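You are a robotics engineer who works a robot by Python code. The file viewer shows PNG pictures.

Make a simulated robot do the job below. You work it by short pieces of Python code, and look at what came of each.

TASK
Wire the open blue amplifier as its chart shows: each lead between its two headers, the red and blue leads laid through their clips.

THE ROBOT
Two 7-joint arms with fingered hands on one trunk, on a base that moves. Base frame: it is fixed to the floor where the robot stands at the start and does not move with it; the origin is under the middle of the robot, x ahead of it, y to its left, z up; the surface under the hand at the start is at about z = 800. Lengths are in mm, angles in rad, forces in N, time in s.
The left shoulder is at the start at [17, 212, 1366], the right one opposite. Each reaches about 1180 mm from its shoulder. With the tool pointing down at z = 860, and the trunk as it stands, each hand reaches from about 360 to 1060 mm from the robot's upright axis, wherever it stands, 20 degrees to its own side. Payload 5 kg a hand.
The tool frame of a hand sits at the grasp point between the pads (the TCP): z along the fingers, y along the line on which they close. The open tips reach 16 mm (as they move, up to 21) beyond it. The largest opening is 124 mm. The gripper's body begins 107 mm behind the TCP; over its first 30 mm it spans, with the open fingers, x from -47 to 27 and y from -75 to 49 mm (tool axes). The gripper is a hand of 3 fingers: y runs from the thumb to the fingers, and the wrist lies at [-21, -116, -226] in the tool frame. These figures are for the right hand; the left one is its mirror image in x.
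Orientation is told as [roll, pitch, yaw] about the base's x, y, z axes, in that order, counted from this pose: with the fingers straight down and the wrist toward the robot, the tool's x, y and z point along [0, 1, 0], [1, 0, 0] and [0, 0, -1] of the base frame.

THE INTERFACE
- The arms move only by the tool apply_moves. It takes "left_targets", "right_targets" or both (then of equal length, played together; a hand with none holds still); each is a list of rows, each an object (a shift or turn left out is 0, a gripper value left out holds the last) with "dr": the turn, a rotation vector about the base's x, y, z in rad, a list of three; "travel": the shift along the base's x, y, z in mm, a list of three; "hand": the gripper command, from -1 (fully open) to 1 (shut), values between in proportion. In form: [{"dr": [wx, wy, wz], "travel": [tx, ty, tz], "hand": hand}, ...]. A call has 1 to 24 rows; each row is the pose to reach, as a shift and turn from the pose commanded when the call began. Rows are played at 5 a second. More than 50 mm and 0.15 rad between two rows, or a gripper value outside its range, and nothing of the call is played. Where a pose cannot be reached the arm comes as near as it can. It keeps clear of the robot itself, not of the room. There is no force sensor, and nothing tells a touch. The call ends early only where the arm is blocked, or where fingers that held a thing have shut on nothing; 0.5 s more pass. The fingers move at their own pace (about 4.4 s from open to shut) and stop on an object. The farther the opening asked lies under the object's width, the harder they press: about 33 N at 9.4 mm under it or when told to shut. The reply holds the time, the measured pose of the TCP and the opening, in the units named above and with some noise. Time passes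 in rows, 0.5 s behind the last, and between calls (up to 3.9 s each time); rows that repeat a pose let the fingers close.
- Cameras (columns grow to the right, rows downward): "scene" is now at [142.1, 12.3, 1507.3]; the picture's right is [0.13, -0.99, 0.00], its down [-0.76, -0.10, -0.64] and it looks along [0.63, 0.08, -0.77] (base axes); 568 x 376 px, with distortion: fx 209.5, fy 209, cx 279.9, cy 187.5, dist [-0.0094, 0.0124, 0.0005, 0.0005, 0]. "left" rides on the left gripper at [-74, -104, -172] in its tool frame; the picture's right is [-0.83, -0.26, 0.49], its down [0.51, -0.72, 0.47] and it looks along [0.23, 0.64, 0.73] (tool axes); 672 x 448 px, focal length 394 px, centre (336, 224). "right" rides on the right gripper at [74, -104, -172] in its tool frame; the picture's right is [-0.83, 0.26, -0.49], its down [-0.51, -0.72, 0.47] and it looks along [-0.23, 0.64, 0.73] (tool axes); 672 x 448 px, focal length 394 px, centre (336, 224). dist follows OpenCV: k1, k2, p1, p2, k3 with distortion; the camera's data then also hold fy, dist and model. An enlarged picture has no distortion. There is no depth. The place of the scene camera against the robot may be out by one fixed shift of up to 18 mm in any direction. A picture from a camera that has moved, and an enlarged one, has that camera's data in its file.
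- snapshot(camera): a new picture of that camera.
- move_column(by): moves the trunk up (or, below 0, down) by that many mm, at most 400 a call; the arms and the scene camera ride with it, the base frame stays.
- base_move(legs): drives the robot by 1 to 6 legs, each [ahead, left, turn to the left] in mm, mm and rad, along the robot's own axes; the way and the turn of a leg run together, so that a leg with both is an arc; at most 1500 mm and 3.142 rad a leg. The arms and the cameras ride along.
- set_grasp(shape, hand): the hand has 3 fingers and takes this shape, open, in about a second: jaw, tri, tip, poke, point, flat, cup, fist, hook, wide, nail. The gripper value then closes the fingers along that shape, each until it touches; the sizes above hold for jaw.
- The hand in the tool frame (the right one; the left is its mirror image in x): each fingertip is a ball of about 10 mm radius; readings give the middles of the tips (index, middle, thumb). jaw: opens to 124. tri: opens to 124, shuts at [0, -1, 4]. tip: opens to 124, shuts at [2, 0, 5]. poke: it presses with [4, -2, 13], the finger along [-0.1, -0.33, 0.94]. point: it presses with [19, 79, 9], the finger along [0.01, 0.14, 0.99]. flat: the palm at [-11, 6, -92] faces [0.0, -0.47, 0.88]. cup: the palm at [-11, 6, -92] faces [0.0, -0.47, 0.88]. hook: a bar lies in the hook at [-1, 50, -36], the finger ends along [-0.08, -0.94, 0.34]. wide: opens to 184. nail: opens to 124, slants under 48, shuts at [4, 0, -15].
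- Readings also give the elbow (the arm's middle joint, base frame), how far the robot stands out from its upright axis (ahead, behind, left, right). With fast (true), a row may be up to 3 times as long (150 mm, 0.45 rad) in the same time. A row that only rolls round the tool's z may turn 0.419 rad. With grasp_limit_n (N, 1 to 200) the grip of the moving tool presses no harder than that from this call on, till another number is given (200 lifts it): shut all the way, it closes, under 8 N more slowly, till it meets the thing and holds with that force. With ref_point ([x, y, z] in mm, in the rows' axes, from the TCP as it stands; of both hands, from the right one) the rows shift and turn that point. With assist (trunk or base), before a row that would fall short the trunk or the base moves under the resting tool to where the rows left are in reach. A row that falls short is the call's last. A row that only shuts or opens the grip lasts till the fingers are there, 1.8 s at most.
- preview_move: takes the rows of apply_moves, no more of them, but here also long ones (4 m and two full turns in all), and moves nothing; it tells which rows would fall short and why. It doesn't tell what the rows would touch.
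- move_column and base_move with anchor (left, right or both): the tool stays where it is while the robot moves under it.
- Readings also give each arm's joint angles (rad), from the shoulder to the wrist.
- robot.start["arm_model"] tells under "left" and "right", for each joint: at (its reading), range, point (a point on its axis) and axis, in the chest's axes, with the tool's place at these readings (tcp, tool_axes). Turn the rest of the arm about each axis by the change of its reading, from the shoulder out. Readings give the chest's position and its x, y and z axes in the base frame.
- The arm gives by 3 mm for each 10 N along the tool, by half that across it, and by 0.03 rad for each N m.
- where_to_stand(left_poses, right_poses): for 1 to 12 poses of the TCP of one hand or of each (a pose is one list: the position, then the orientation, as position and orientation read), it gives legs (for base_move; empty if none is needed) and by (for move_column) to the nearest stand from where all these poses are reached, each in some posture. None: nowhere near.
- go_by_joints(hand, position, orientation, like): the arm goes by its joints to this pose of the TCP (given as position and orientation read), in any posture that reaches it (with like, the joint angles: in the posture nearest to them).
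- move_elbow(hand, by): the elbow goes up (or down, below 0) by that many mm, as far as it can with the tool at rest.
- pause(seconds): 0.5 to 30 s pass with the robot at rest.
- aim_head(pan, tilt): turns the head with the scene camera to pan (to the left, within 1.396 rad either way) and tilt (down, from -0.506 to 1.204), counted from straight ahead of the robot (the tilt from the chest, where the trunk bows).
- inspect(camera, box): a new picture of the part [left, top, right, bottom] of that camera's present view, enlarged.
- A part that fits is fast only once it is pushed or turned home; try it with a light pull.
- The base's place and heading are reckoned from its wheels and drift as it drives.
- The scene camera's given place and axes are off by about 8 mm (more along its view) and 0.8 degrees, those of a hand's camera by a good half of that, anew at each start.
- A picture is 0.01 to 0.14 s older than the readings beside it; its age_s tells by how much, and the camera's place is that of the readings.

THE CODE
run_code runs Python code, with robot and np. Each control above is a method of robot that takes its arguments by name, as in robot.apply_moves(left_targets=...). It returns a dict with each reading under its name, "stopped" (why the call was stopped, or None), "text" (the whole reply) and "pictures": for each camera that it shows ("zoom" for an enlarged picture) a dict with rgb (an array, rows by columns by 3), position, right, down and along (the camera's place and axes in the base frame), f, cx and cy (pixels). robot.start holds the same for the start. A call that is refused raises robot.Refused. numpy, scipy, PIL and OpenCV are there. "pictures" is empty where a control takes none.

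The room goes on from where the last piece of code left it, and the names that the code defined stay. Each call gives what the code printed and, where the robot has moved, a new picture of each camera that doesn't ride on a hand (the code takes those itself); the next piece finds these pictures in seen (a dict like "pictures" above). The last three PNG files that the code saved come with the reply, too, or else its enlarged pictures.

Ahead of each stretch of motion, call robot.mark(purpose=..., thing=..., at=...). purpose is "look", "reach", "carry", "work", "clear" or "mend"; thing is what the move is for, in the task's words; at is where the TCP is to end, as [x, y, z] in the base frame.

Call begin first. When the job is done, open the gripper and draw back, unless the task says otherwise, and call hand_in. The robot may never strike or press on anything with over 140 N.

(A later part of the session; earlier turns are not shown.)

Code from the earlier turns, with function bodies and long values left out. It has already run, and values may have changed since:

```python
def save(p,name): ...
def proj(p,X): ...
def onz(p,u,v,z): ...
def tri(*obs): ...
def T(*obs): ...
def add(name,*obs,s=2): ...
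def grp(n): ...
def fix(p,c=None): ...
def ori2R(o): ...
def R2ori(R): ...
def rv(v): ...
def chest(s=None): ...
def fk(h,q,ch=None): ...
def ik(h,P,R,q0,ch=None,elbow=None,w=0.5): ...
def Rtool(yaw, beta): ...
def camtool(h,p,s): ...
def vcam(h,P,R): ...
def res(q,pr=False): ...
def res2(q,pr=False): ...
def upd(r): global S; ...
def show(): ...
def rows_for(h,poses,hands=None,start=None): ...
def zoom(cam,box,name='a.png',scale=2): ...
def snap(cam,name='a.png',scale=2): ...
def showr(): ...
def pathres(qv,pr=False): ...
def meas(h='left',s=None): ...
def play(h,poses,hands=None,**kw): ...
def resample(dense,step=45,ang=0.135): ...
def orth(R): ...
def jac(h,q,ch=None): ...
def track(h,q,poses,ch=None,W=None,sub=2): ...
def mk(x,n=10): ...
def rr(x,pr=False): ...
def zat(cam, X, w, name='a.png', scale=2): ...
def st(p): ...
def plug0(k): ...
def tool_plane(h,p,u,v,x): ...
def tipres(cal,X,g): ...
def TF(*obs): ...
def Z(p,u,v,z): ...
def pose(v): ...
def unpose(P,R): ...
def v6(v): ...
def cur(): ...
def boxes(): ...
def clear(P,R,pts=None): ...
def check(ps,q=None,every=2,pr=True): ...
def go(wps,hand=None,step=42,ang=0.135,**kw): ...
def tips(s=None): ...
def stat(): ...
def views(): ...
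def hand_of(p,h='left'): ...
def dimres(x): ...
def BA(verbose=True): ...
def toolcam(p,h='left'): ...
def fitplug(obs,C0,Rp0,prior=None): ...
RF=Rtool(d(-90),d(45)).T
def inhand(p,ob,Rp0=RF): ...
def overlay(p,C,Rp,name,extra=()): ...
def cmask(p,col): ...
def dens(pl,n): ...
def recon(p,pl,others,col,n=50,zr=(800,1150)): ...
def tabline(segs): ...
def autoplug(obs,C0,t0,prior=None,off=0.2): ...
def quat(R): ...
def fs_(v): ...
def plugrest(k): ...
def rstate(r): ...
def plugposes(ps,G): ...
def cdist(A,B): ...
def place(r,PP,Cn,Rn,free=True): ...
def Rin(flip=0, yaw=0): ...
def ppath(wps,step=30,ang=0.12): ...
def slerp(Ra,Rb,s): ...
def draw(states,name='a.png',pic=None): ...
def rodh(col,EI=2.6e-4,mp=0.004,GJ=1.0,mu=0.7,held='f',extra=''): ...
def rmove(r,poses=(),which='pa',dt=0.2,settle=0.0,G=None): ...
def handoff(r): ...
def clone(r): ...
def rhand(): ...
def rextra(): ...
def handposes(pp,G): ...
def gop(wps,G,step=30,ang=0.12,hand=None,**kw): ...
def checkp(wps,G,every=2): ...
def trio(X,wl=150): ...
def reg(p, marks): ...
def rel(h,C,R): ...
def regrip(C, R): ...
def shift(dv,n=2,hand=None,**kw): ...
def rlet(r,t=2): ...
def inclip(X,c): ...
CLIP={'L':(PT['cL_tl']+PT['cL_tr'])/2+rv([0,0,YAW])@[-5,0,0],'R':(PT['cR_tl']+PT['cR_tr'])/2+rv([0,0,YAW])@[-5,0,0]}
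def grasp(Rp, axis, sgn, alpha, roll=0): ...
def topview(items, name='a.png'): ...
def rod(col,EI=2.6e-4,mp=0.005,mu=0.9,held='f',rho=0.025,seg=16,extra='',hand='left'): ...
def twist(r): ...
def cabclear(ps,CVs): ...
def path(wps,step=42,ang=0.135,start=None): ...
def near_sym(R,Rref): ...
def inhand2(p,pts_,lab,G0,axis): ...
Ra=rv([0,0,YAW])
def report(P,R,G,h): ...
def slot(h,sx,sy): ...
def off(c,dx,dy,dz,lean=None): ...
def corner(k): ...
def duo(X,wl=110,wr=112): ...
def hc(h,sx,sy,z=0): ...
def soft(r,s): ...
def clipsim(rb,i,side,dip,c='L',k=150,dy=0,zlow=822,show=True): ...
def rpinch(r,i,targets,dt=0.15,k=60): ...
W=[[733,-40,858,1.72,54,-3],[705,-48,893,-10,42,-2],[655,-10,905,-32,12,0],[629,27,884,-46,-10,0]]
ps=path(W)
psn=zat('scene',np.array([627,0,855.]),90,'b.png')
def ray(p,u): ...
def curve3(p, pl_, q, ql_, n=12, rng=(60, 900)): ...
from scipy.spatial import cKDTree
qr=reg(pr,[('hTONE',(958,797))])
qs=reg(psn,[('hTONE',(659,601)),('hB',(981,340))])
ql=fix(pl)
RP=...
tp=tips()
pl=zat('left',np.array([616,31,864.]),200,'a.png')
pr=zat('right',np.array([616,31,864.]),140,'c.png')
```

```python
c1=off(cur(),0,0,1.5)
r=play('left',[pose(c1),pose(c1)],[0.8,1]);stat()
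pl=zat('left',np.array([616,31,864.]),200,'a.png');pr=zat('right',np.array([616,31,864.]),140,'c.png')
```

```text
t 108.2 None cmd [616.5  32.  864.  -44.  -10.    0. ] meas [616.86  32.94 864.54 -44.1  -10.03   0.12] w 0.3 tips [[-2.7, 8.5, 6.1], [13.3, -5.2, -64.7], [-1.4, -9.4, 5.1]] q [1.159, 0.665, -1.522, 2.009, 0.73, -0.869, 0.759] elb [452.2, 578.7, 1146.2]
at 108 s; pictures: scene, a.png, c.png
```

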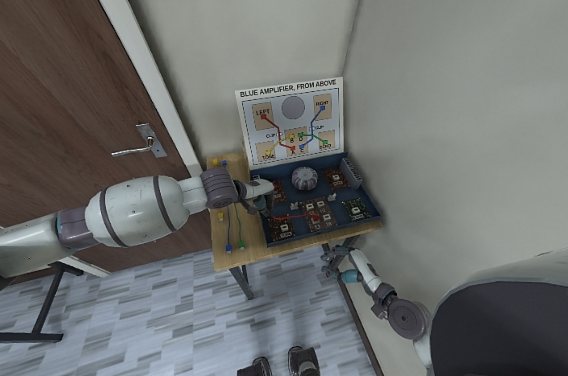

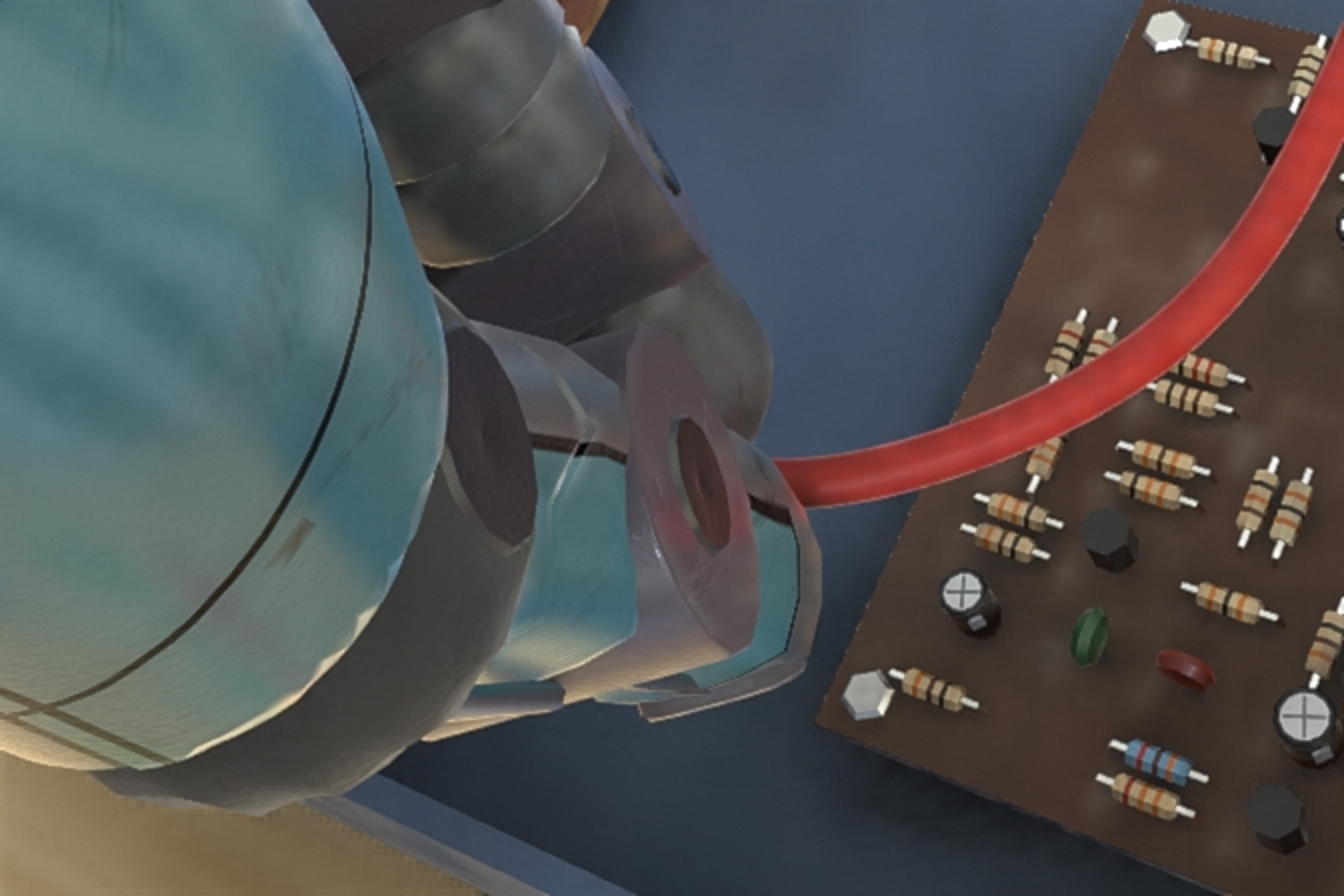

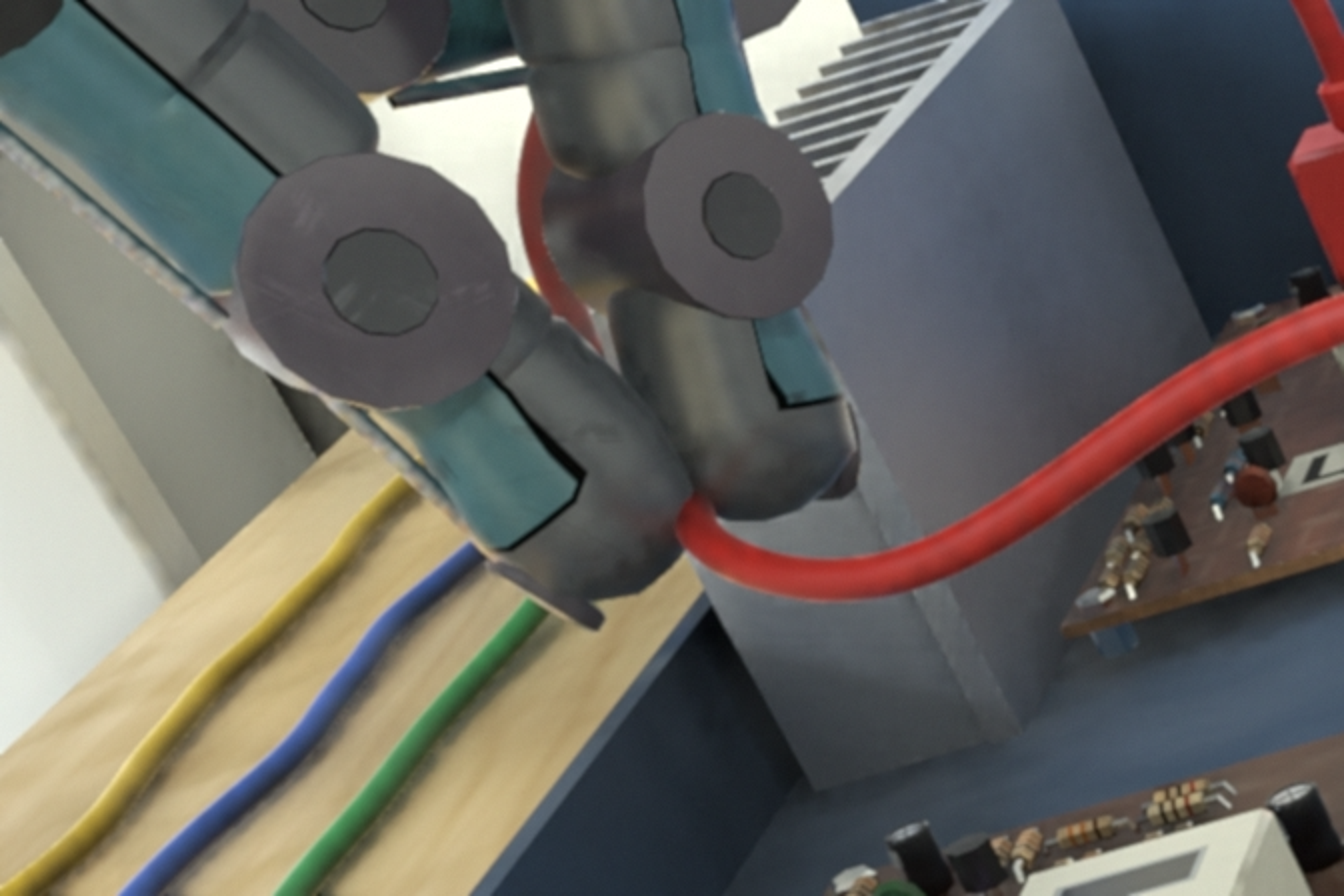

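```python
W=[[626,0,872,-52,-6,0],[650,-55,868,-66,0,0],[663,-73.5,858,-72,3,0]]
check(path(W,step=25),every=2)
robot.mark(purpose='carry',thing='red lead into its clip',at=list(pose([663,-73.5,822,-72,3,0])[0]))
go(W,step=25)
K=CLIP['L']
pl=zat('left',K+[5,0,0],200,'a.png');psn=zat('scene',K,60,'b.png');pr=zat('right',K,140,'c.png')
```

```text
1 [631 -12 872 -55  -5   0] [ 1.24  0.55 -1.58  1.94  0.8  -0.87  0.58] [ 494  533 1160] err 0.0 [(38, 'sinkL', 5), (51, 'floor', 5)]
3 [650 -56 868 -66   0   0] [ 1.31  0.44 -1.64  1.82  0.9  -0.82  0.36] [ 527  485 1174] err 0.0 [(47, 'floor', 0), (48, 'trafo', 1)]
4 [663 -73 858 -72   3   0] [ 1.33  0.39 -1.67  1.76  0.94 -0.77  0.24] [ 538  462 1179] err 0.0 [(31, 'trafo', 1), (37, 'floor', 0)]
t 110.3 None cmd [663.  -73.5 858.  -72.    3.    0. ] meas [664.19 -74.45 858.85 -71.9    3.15  -0.17] w 0.3 tips [[-2.7, 8.5, 6.1], [12.8, -2.8, -71.8], [-1.3, -7.7, 4.7]] q [1.344, 0.393, -1.681, 1.754, 0.944, -0.763, 0.246] elb [539.2, 462.0, 1181.2]
at 110 s; pictures: scene, a.png, b.png, c.png
```

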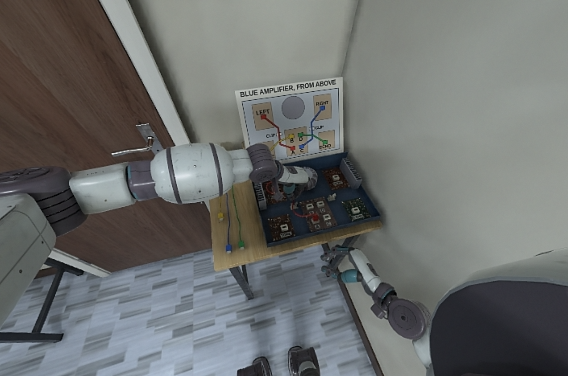

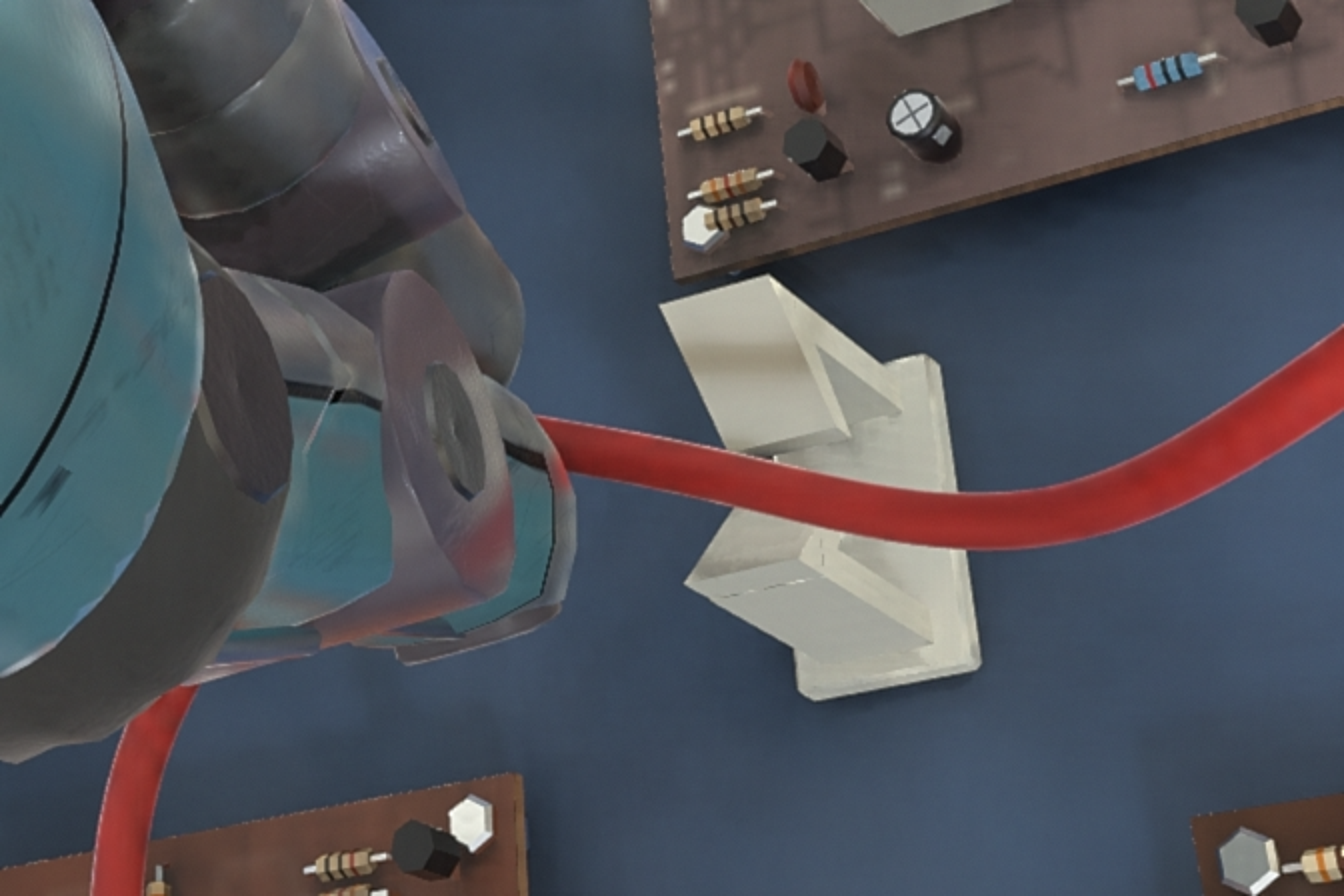

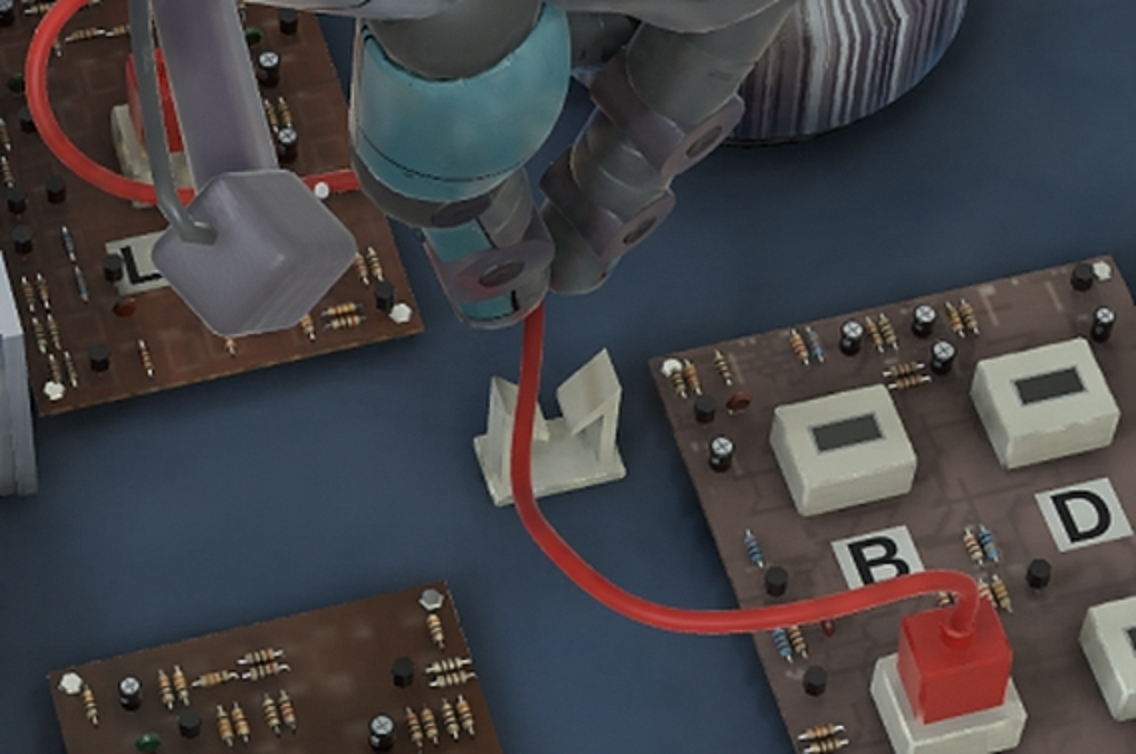

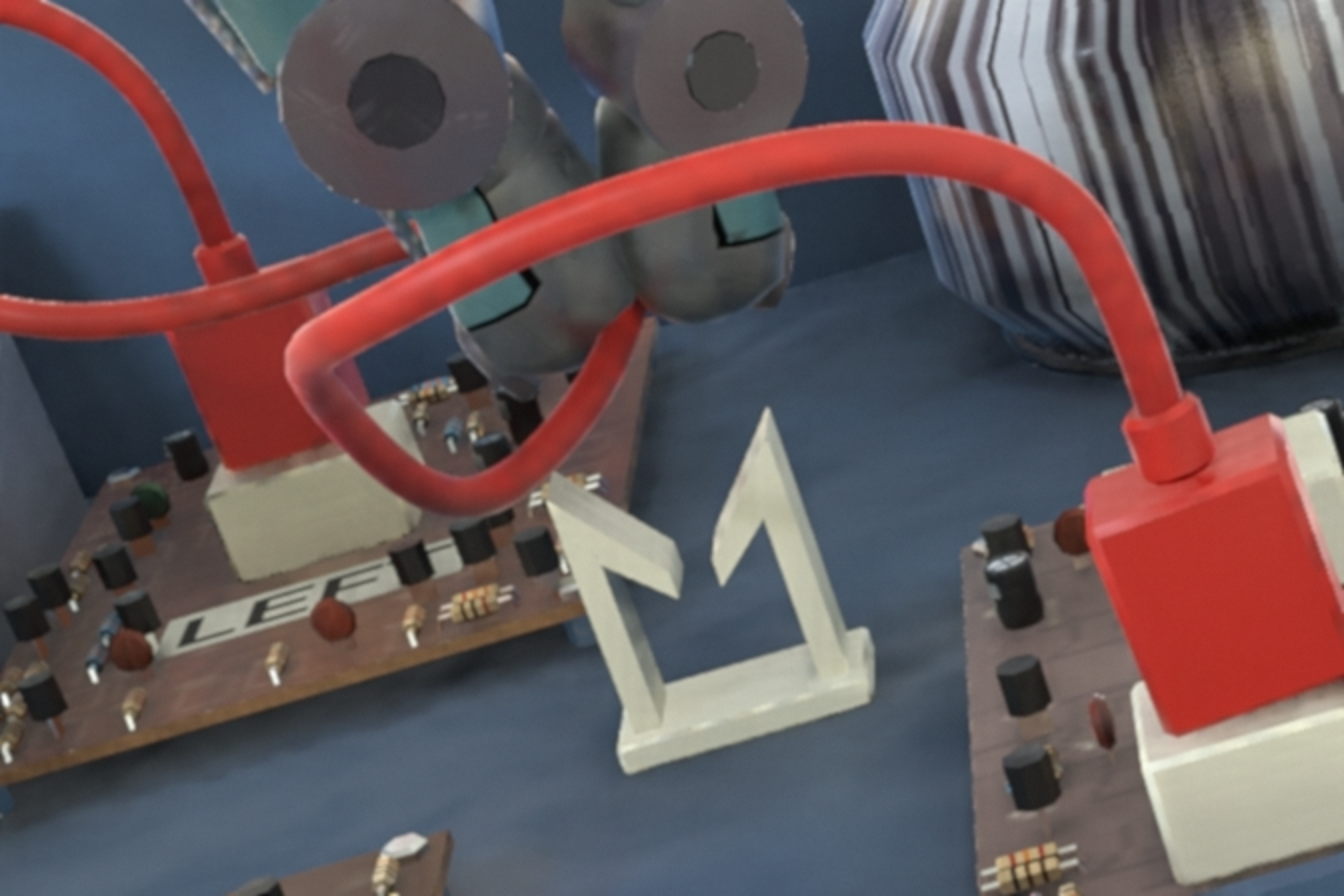

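```python
def cc(K,sx,sy): return K+Ra@np.array([5*sx,12*sy,0])
for sx in(-1,1):
  for sy in(-1,1): print(sx,sy,2*proj(fix(pl),cc(K,sx,sy)),2*proj(fix(psn),cc(K,sx,sy)),2*proj(fix(pr),cc(K,sx,sy)))
ql=reg(pl,[(K,((660+768+685+800)/4,(304+275+582+558)/4))]);qr=reg(pr,[(K,((549+768)/2,(488+422)/2))]);qs=reg(psn,[('hB',(845,432))])
RP=[(632,310),(605,375),(565,437),(520,478),(475,497),(430,490),(380,458),(335,412),(310,370)]
a=curve3(ql,[(555,443),(650,459),(750,483),(880,511),(1000,521),(1100,504)],qr,RP,8);print(((a[:,:3]-K)@Ra).round(1))
a=curve3(qs,[(534,322),(529,390),(522,440),(520,480),(529,515),(555,548)],qr,RP,8);print(((a[:,:3]-K)@Ra).round(1))
print((tips()-K)@Ra)
```

```text
-1 -1 [756.09 282.77] [624.44 385.26] [762.61 426.25]
-1 1 [784.36 563.08] [510.49 411.01] [542.31 491.58]
1 -1 [650.   311.15] [609.29 345.37] [765.26 397.29]
1 1 [671.26 587.37] [496.12 370.75] [549.59 461.37]
left reg [-0.92  0.17  0.07 -0.12 -0.7   0.15] res [-0.23  0.04]
right reg [-0.21 -0.64 -0.2   0.96 -0.33  0.06] res [-0.07 -0.21]
scene reg [ 0.25 -0.11 -0.03  0.3   0.7  -0.1 ] res [ 0.16 -0.07]
[[ 11.1   1.6   9.3]
 [  4.9   3.6   7.8]
 [ -1.1   6.    6.5]
 [ -7.2   8.6   5.8]
 [-13.3  11.2   5.7]
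 [-19.8  13.5   6.7]
 [-26.6  15.9   9.3]
 [-37.6  22.1  26.6]]
[[  9.1   2.4   8.6]
 [  2.3   4.8   7.1]
 [ -4.6   7.5   6. ]
 [-11.6  10.7   5.5]
 [-19.7  13.8   6.6]
 [-29.7  17.1  11.1]
 [-43.3  19.5  22. ]
 [-51.   17.6  24. ]]
[[20.74 -9.57 16.07]
 [28.23  4.65 94.67]
 [17.44  6.34 17.5 ]]
at 110 s; pictures: none, as the robot has not moved
```

```python
go([[666,-72.5,854,-58,3,0],[666.5,-72.2,847,-52,3,0]],step=25)
pl=zat('left',K+[5,0,0],200,'a.png');psn=zat('scene',K,60,'b.png');pr=zat('right',K,140,'c.png')
```

```text
t 111.4 None cmd [666.5 -72.2 847.  -52.    3.    0. ] meas [667.01 -71.57 849.35 -52.08   3.04  -0.11] w 0.3 tips [[-2.7, 8.5, 6.1], [12.8, -2.8, -71.8], [-1.3, -7.7, 4.7]] q [1.222, 0.382, -1.587, 1.799, 0.614, -0.967, 0.67] elb [517.5, 456.9, 1137.7]
at 111 s; pictures: scene, a.png, b.png, c.png
```

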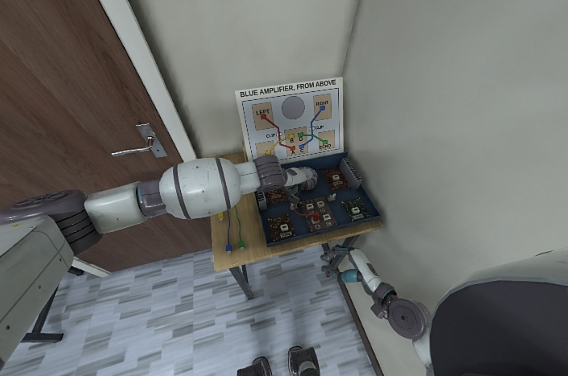

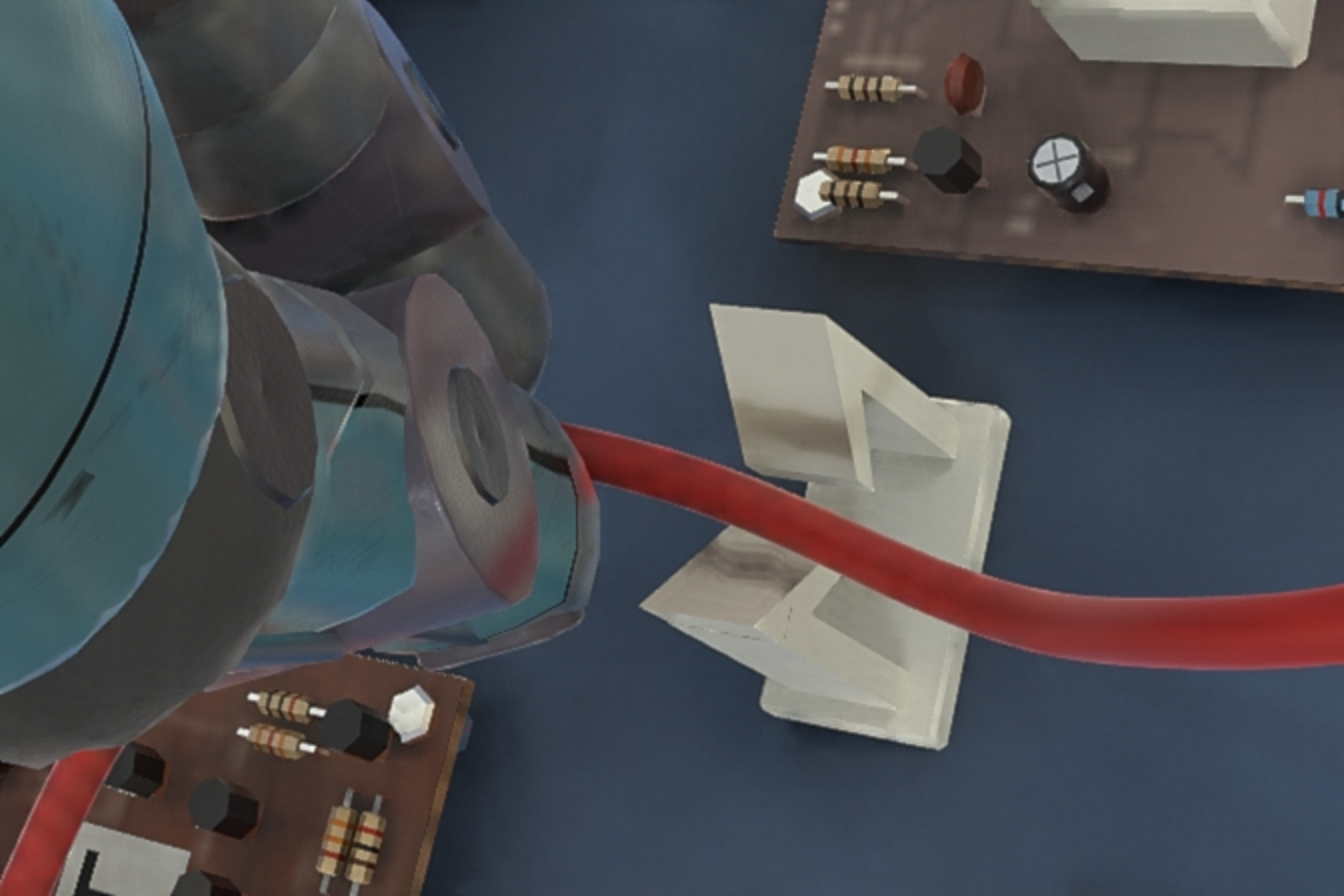

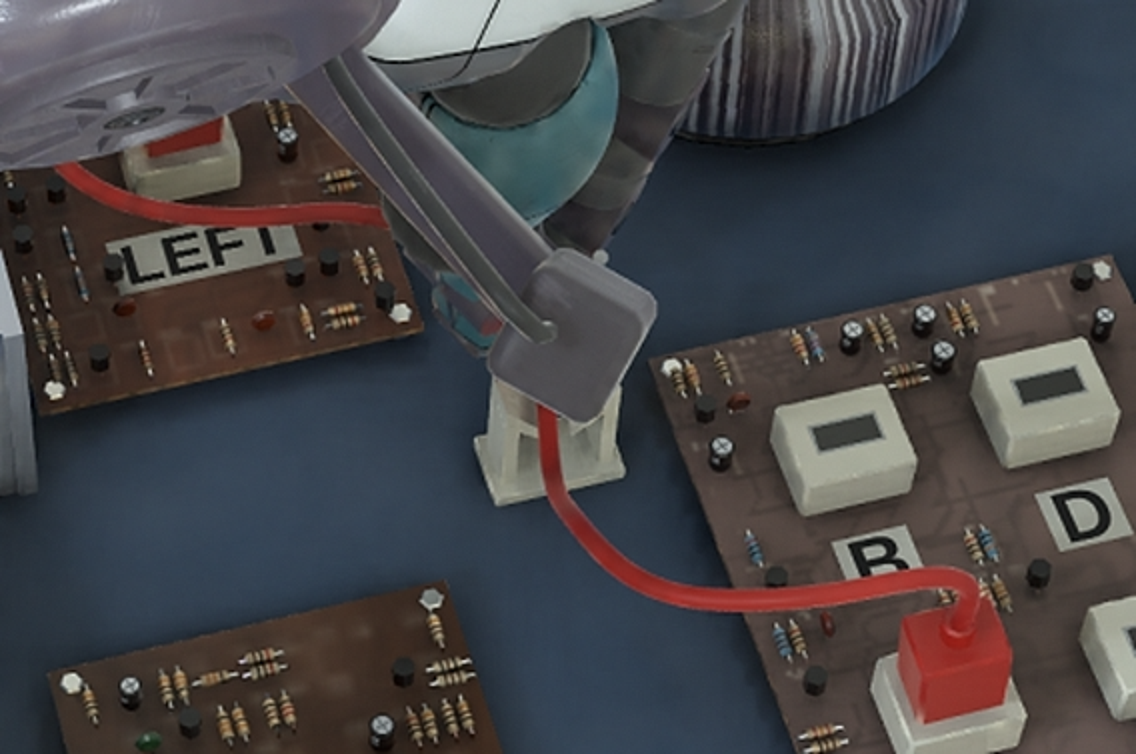

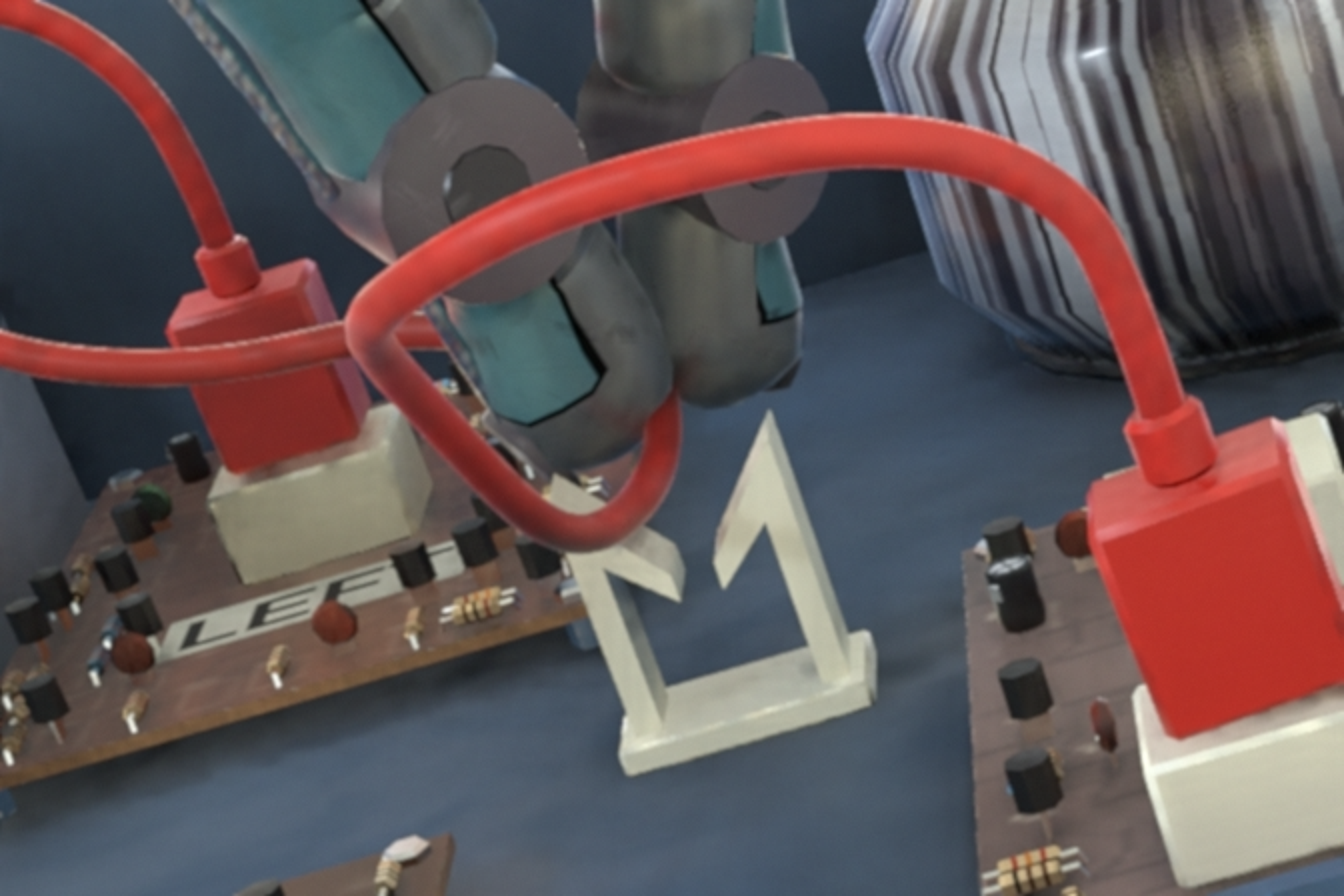

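```python
ql=reg(pl,[(K,((709+826+640+757)/4,(304+315+606+626)/4))]);qr=reg(pr,[(K,((551+770)/2,(491+425)/2))])
RP=[(664,405),(661,455),(645,492),(620,522),(585,533),(550,523),(505,490),(440,427),(385,368)]
a=curve3(ql,[(585,452),(650,468),(750,503),(880,572),(1000,615),(1100,630)],qr,RP,8);print(((a[:,:3]-K)@Ra).round(1))
print((tips()-K)@Ra)
go([[666.5,-71.5,838,-52,3,0],[666.5,-71,826,-52,3,0]],step=5)
pl=zat('left',K+[5,0,-10],200,'a.png');pr=zat('right',K,140,'c.png')
```

```text
left reg [-1.38 -0.79  0.31  0.61 -1.    0.14] res [-0.33 -0.19]
right reg [-0.25 -0.59 -0.19  0.88 -0.39  0.04] res [-0.08 -0.19]
[[ 13.8   0.7  -0.9]
 [  7.2   1.1  -2.1]
 [  0.5   2.1  -2.5]
 [ -5.9   3.8  -2.7]
 [-12.6   5.9  -1.8]
 [-20.    7.7   1. ]
 [-27.9   9.    5.8]
 [-36.2  10.   12.5]]
[[26.51 -5.99  6.57]
 [28.9   9.96 85.16]
 [18.01  7.87  8.01]]
t 112.9 None cmd [666.5 -71.  826.  -52.    3.   -0. ] meas [667.79 -72.38 828.26 -52.08   2.86  -0.06] w 0.3 tips [[-2.7, 8.5, 6.1], [12.8, -3.5, -72.4], [-0.8, -9.1, 5.4]] q [1.208, 0.377, -1.604, 1.772, 0.595, -0.935, 0.674] elb [513.0, 454.8, 1127.5]
at 113 s; pictures: scene, a.png, c.png
```

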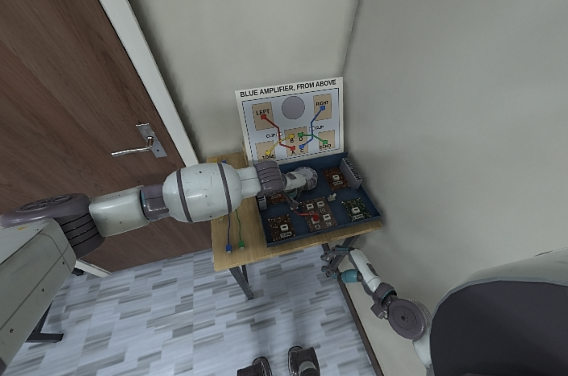

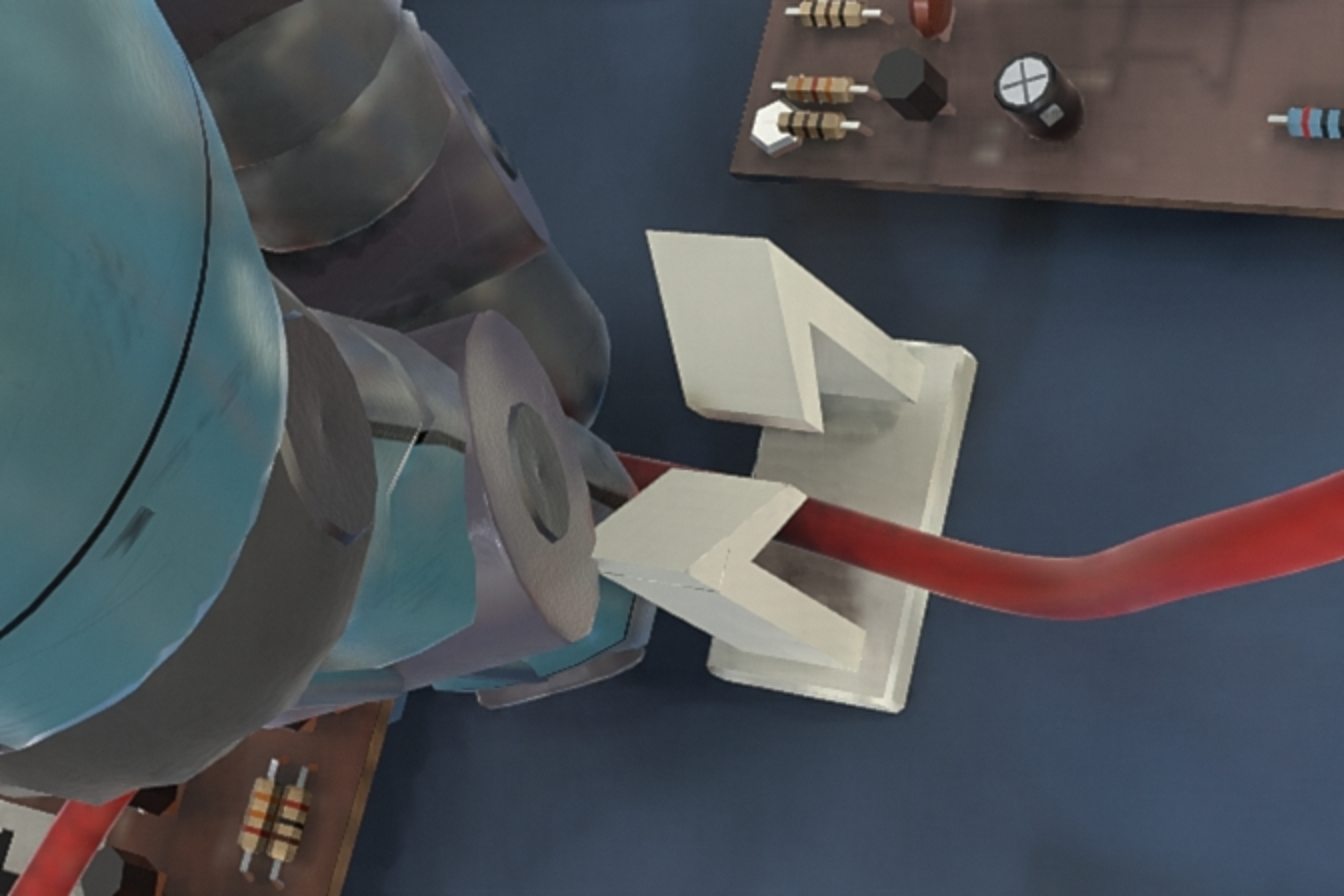

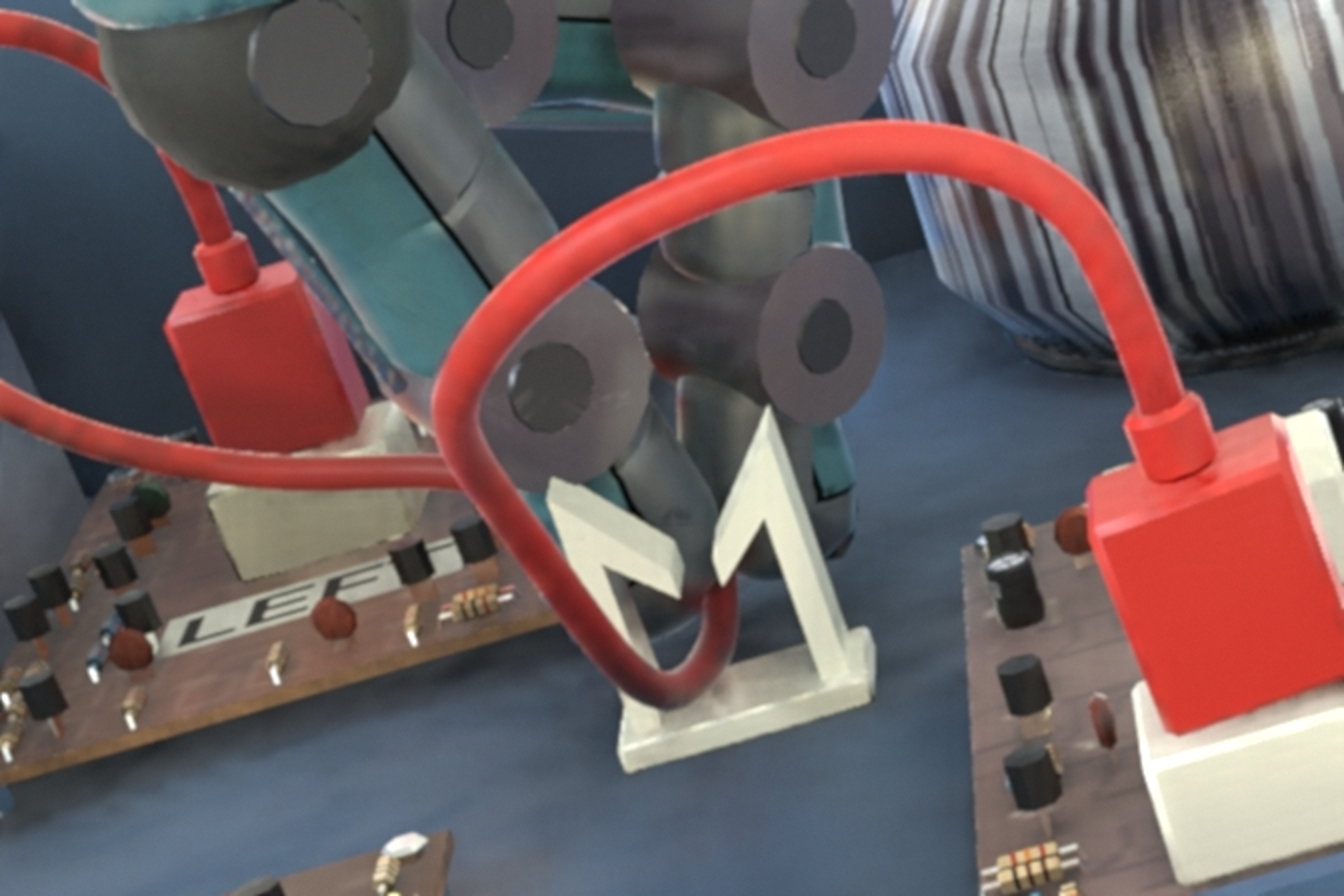

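```python
c1=off(cur(),4,4,-1)
robot.mark(purpose='clear',thing='red lead',at=list(pose(off(c1,0,0,70))[0]))
r=play('left',[pose(c1),pose(c1)],[None,0.72]);stat()
pl=zat('left',K+[5,0,-10],200,'a.png');pr=zat('right',K,140,'c.png')
```

```text
t 114.1 None cmd [670.38 -66.88 825.   -52.     3.    -0.  ] meas [670.41 -67.48 826.95 -52.07   3.04  -0.23] w 20.5 tips [[-2.4, 19.1, 4.6], [13.3, -3.3, -57.2], [0.2, -19.9, 2.8]] q [1.208, 0.384, -1.604, 1.768, 0.599, -0.929, 0.667] elb [512.3, 455.4, 1129.3]
at 114 s; pictures: scene, a.png, c.png
```

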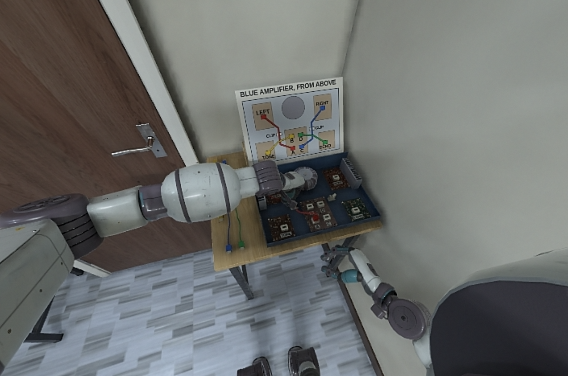

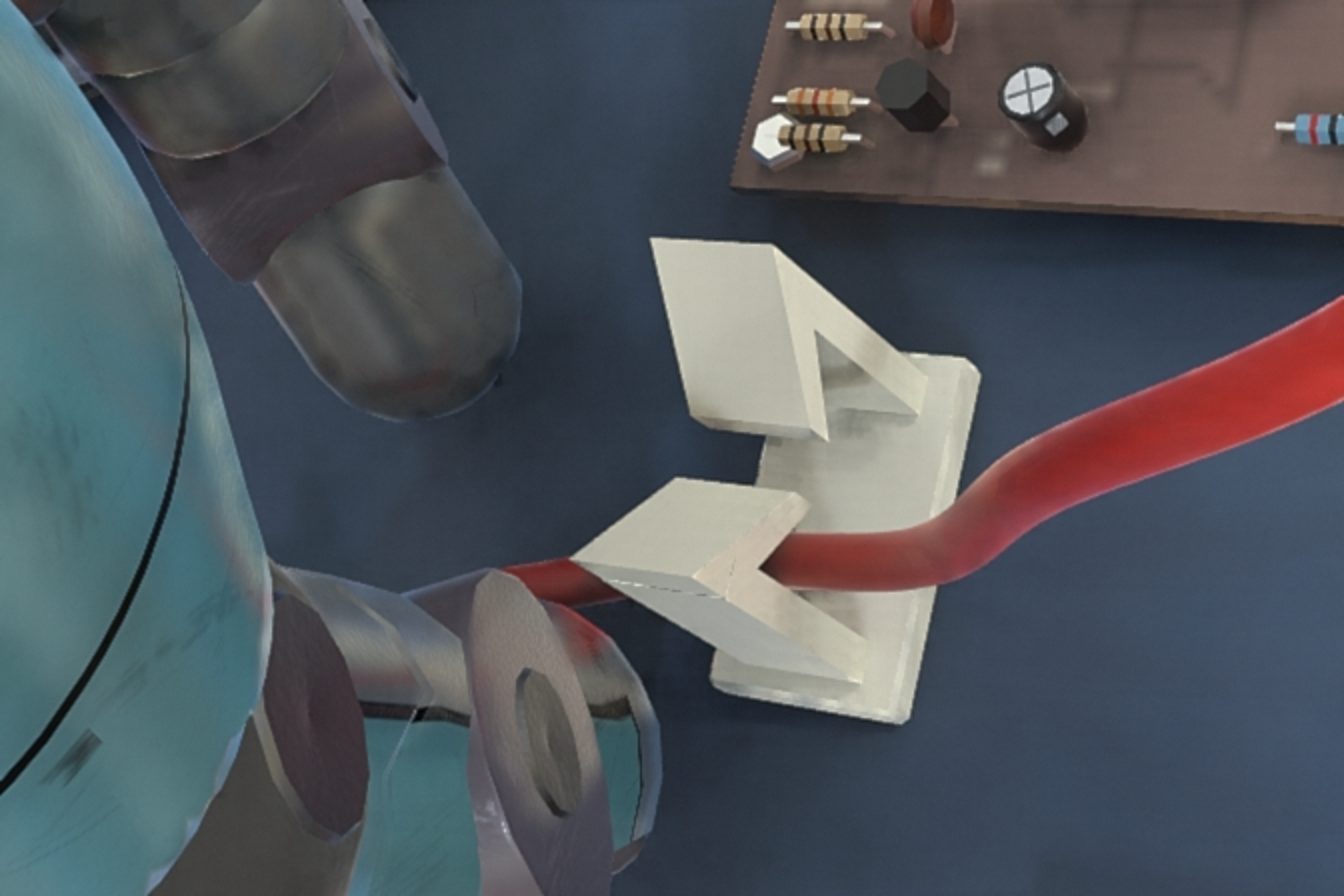

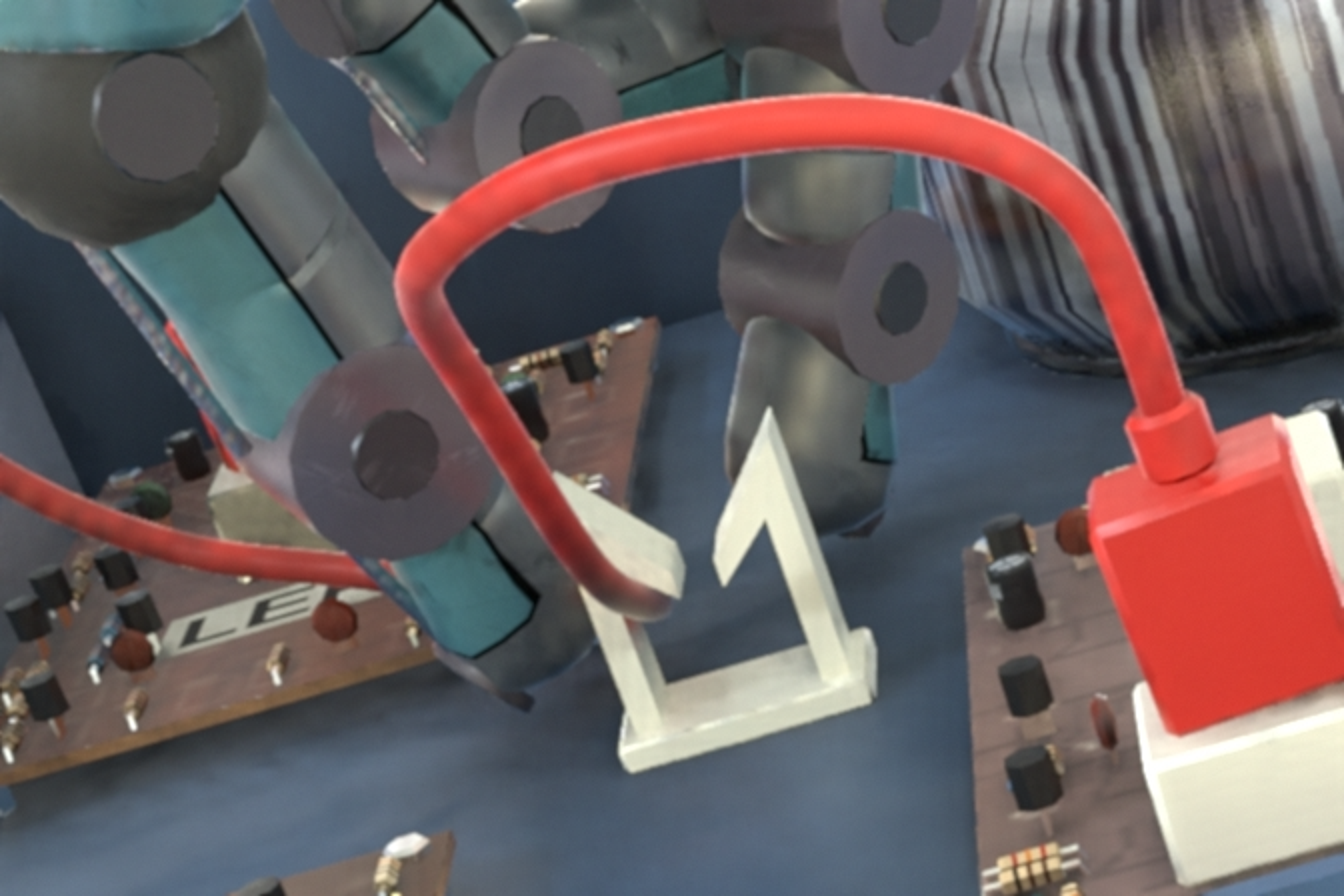

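```python
print(RF)
views()
ps_=zoom('scene',[195,150,315,280],'b.png');snap('right','c.png')
```

```text
[[ 0.71  0.    0.71]
 [ 0.   -1.    0.  ]
 [ 0.71  0.   -0.71]]
at 114 s; pictures: r.png, b.png, c.png
```

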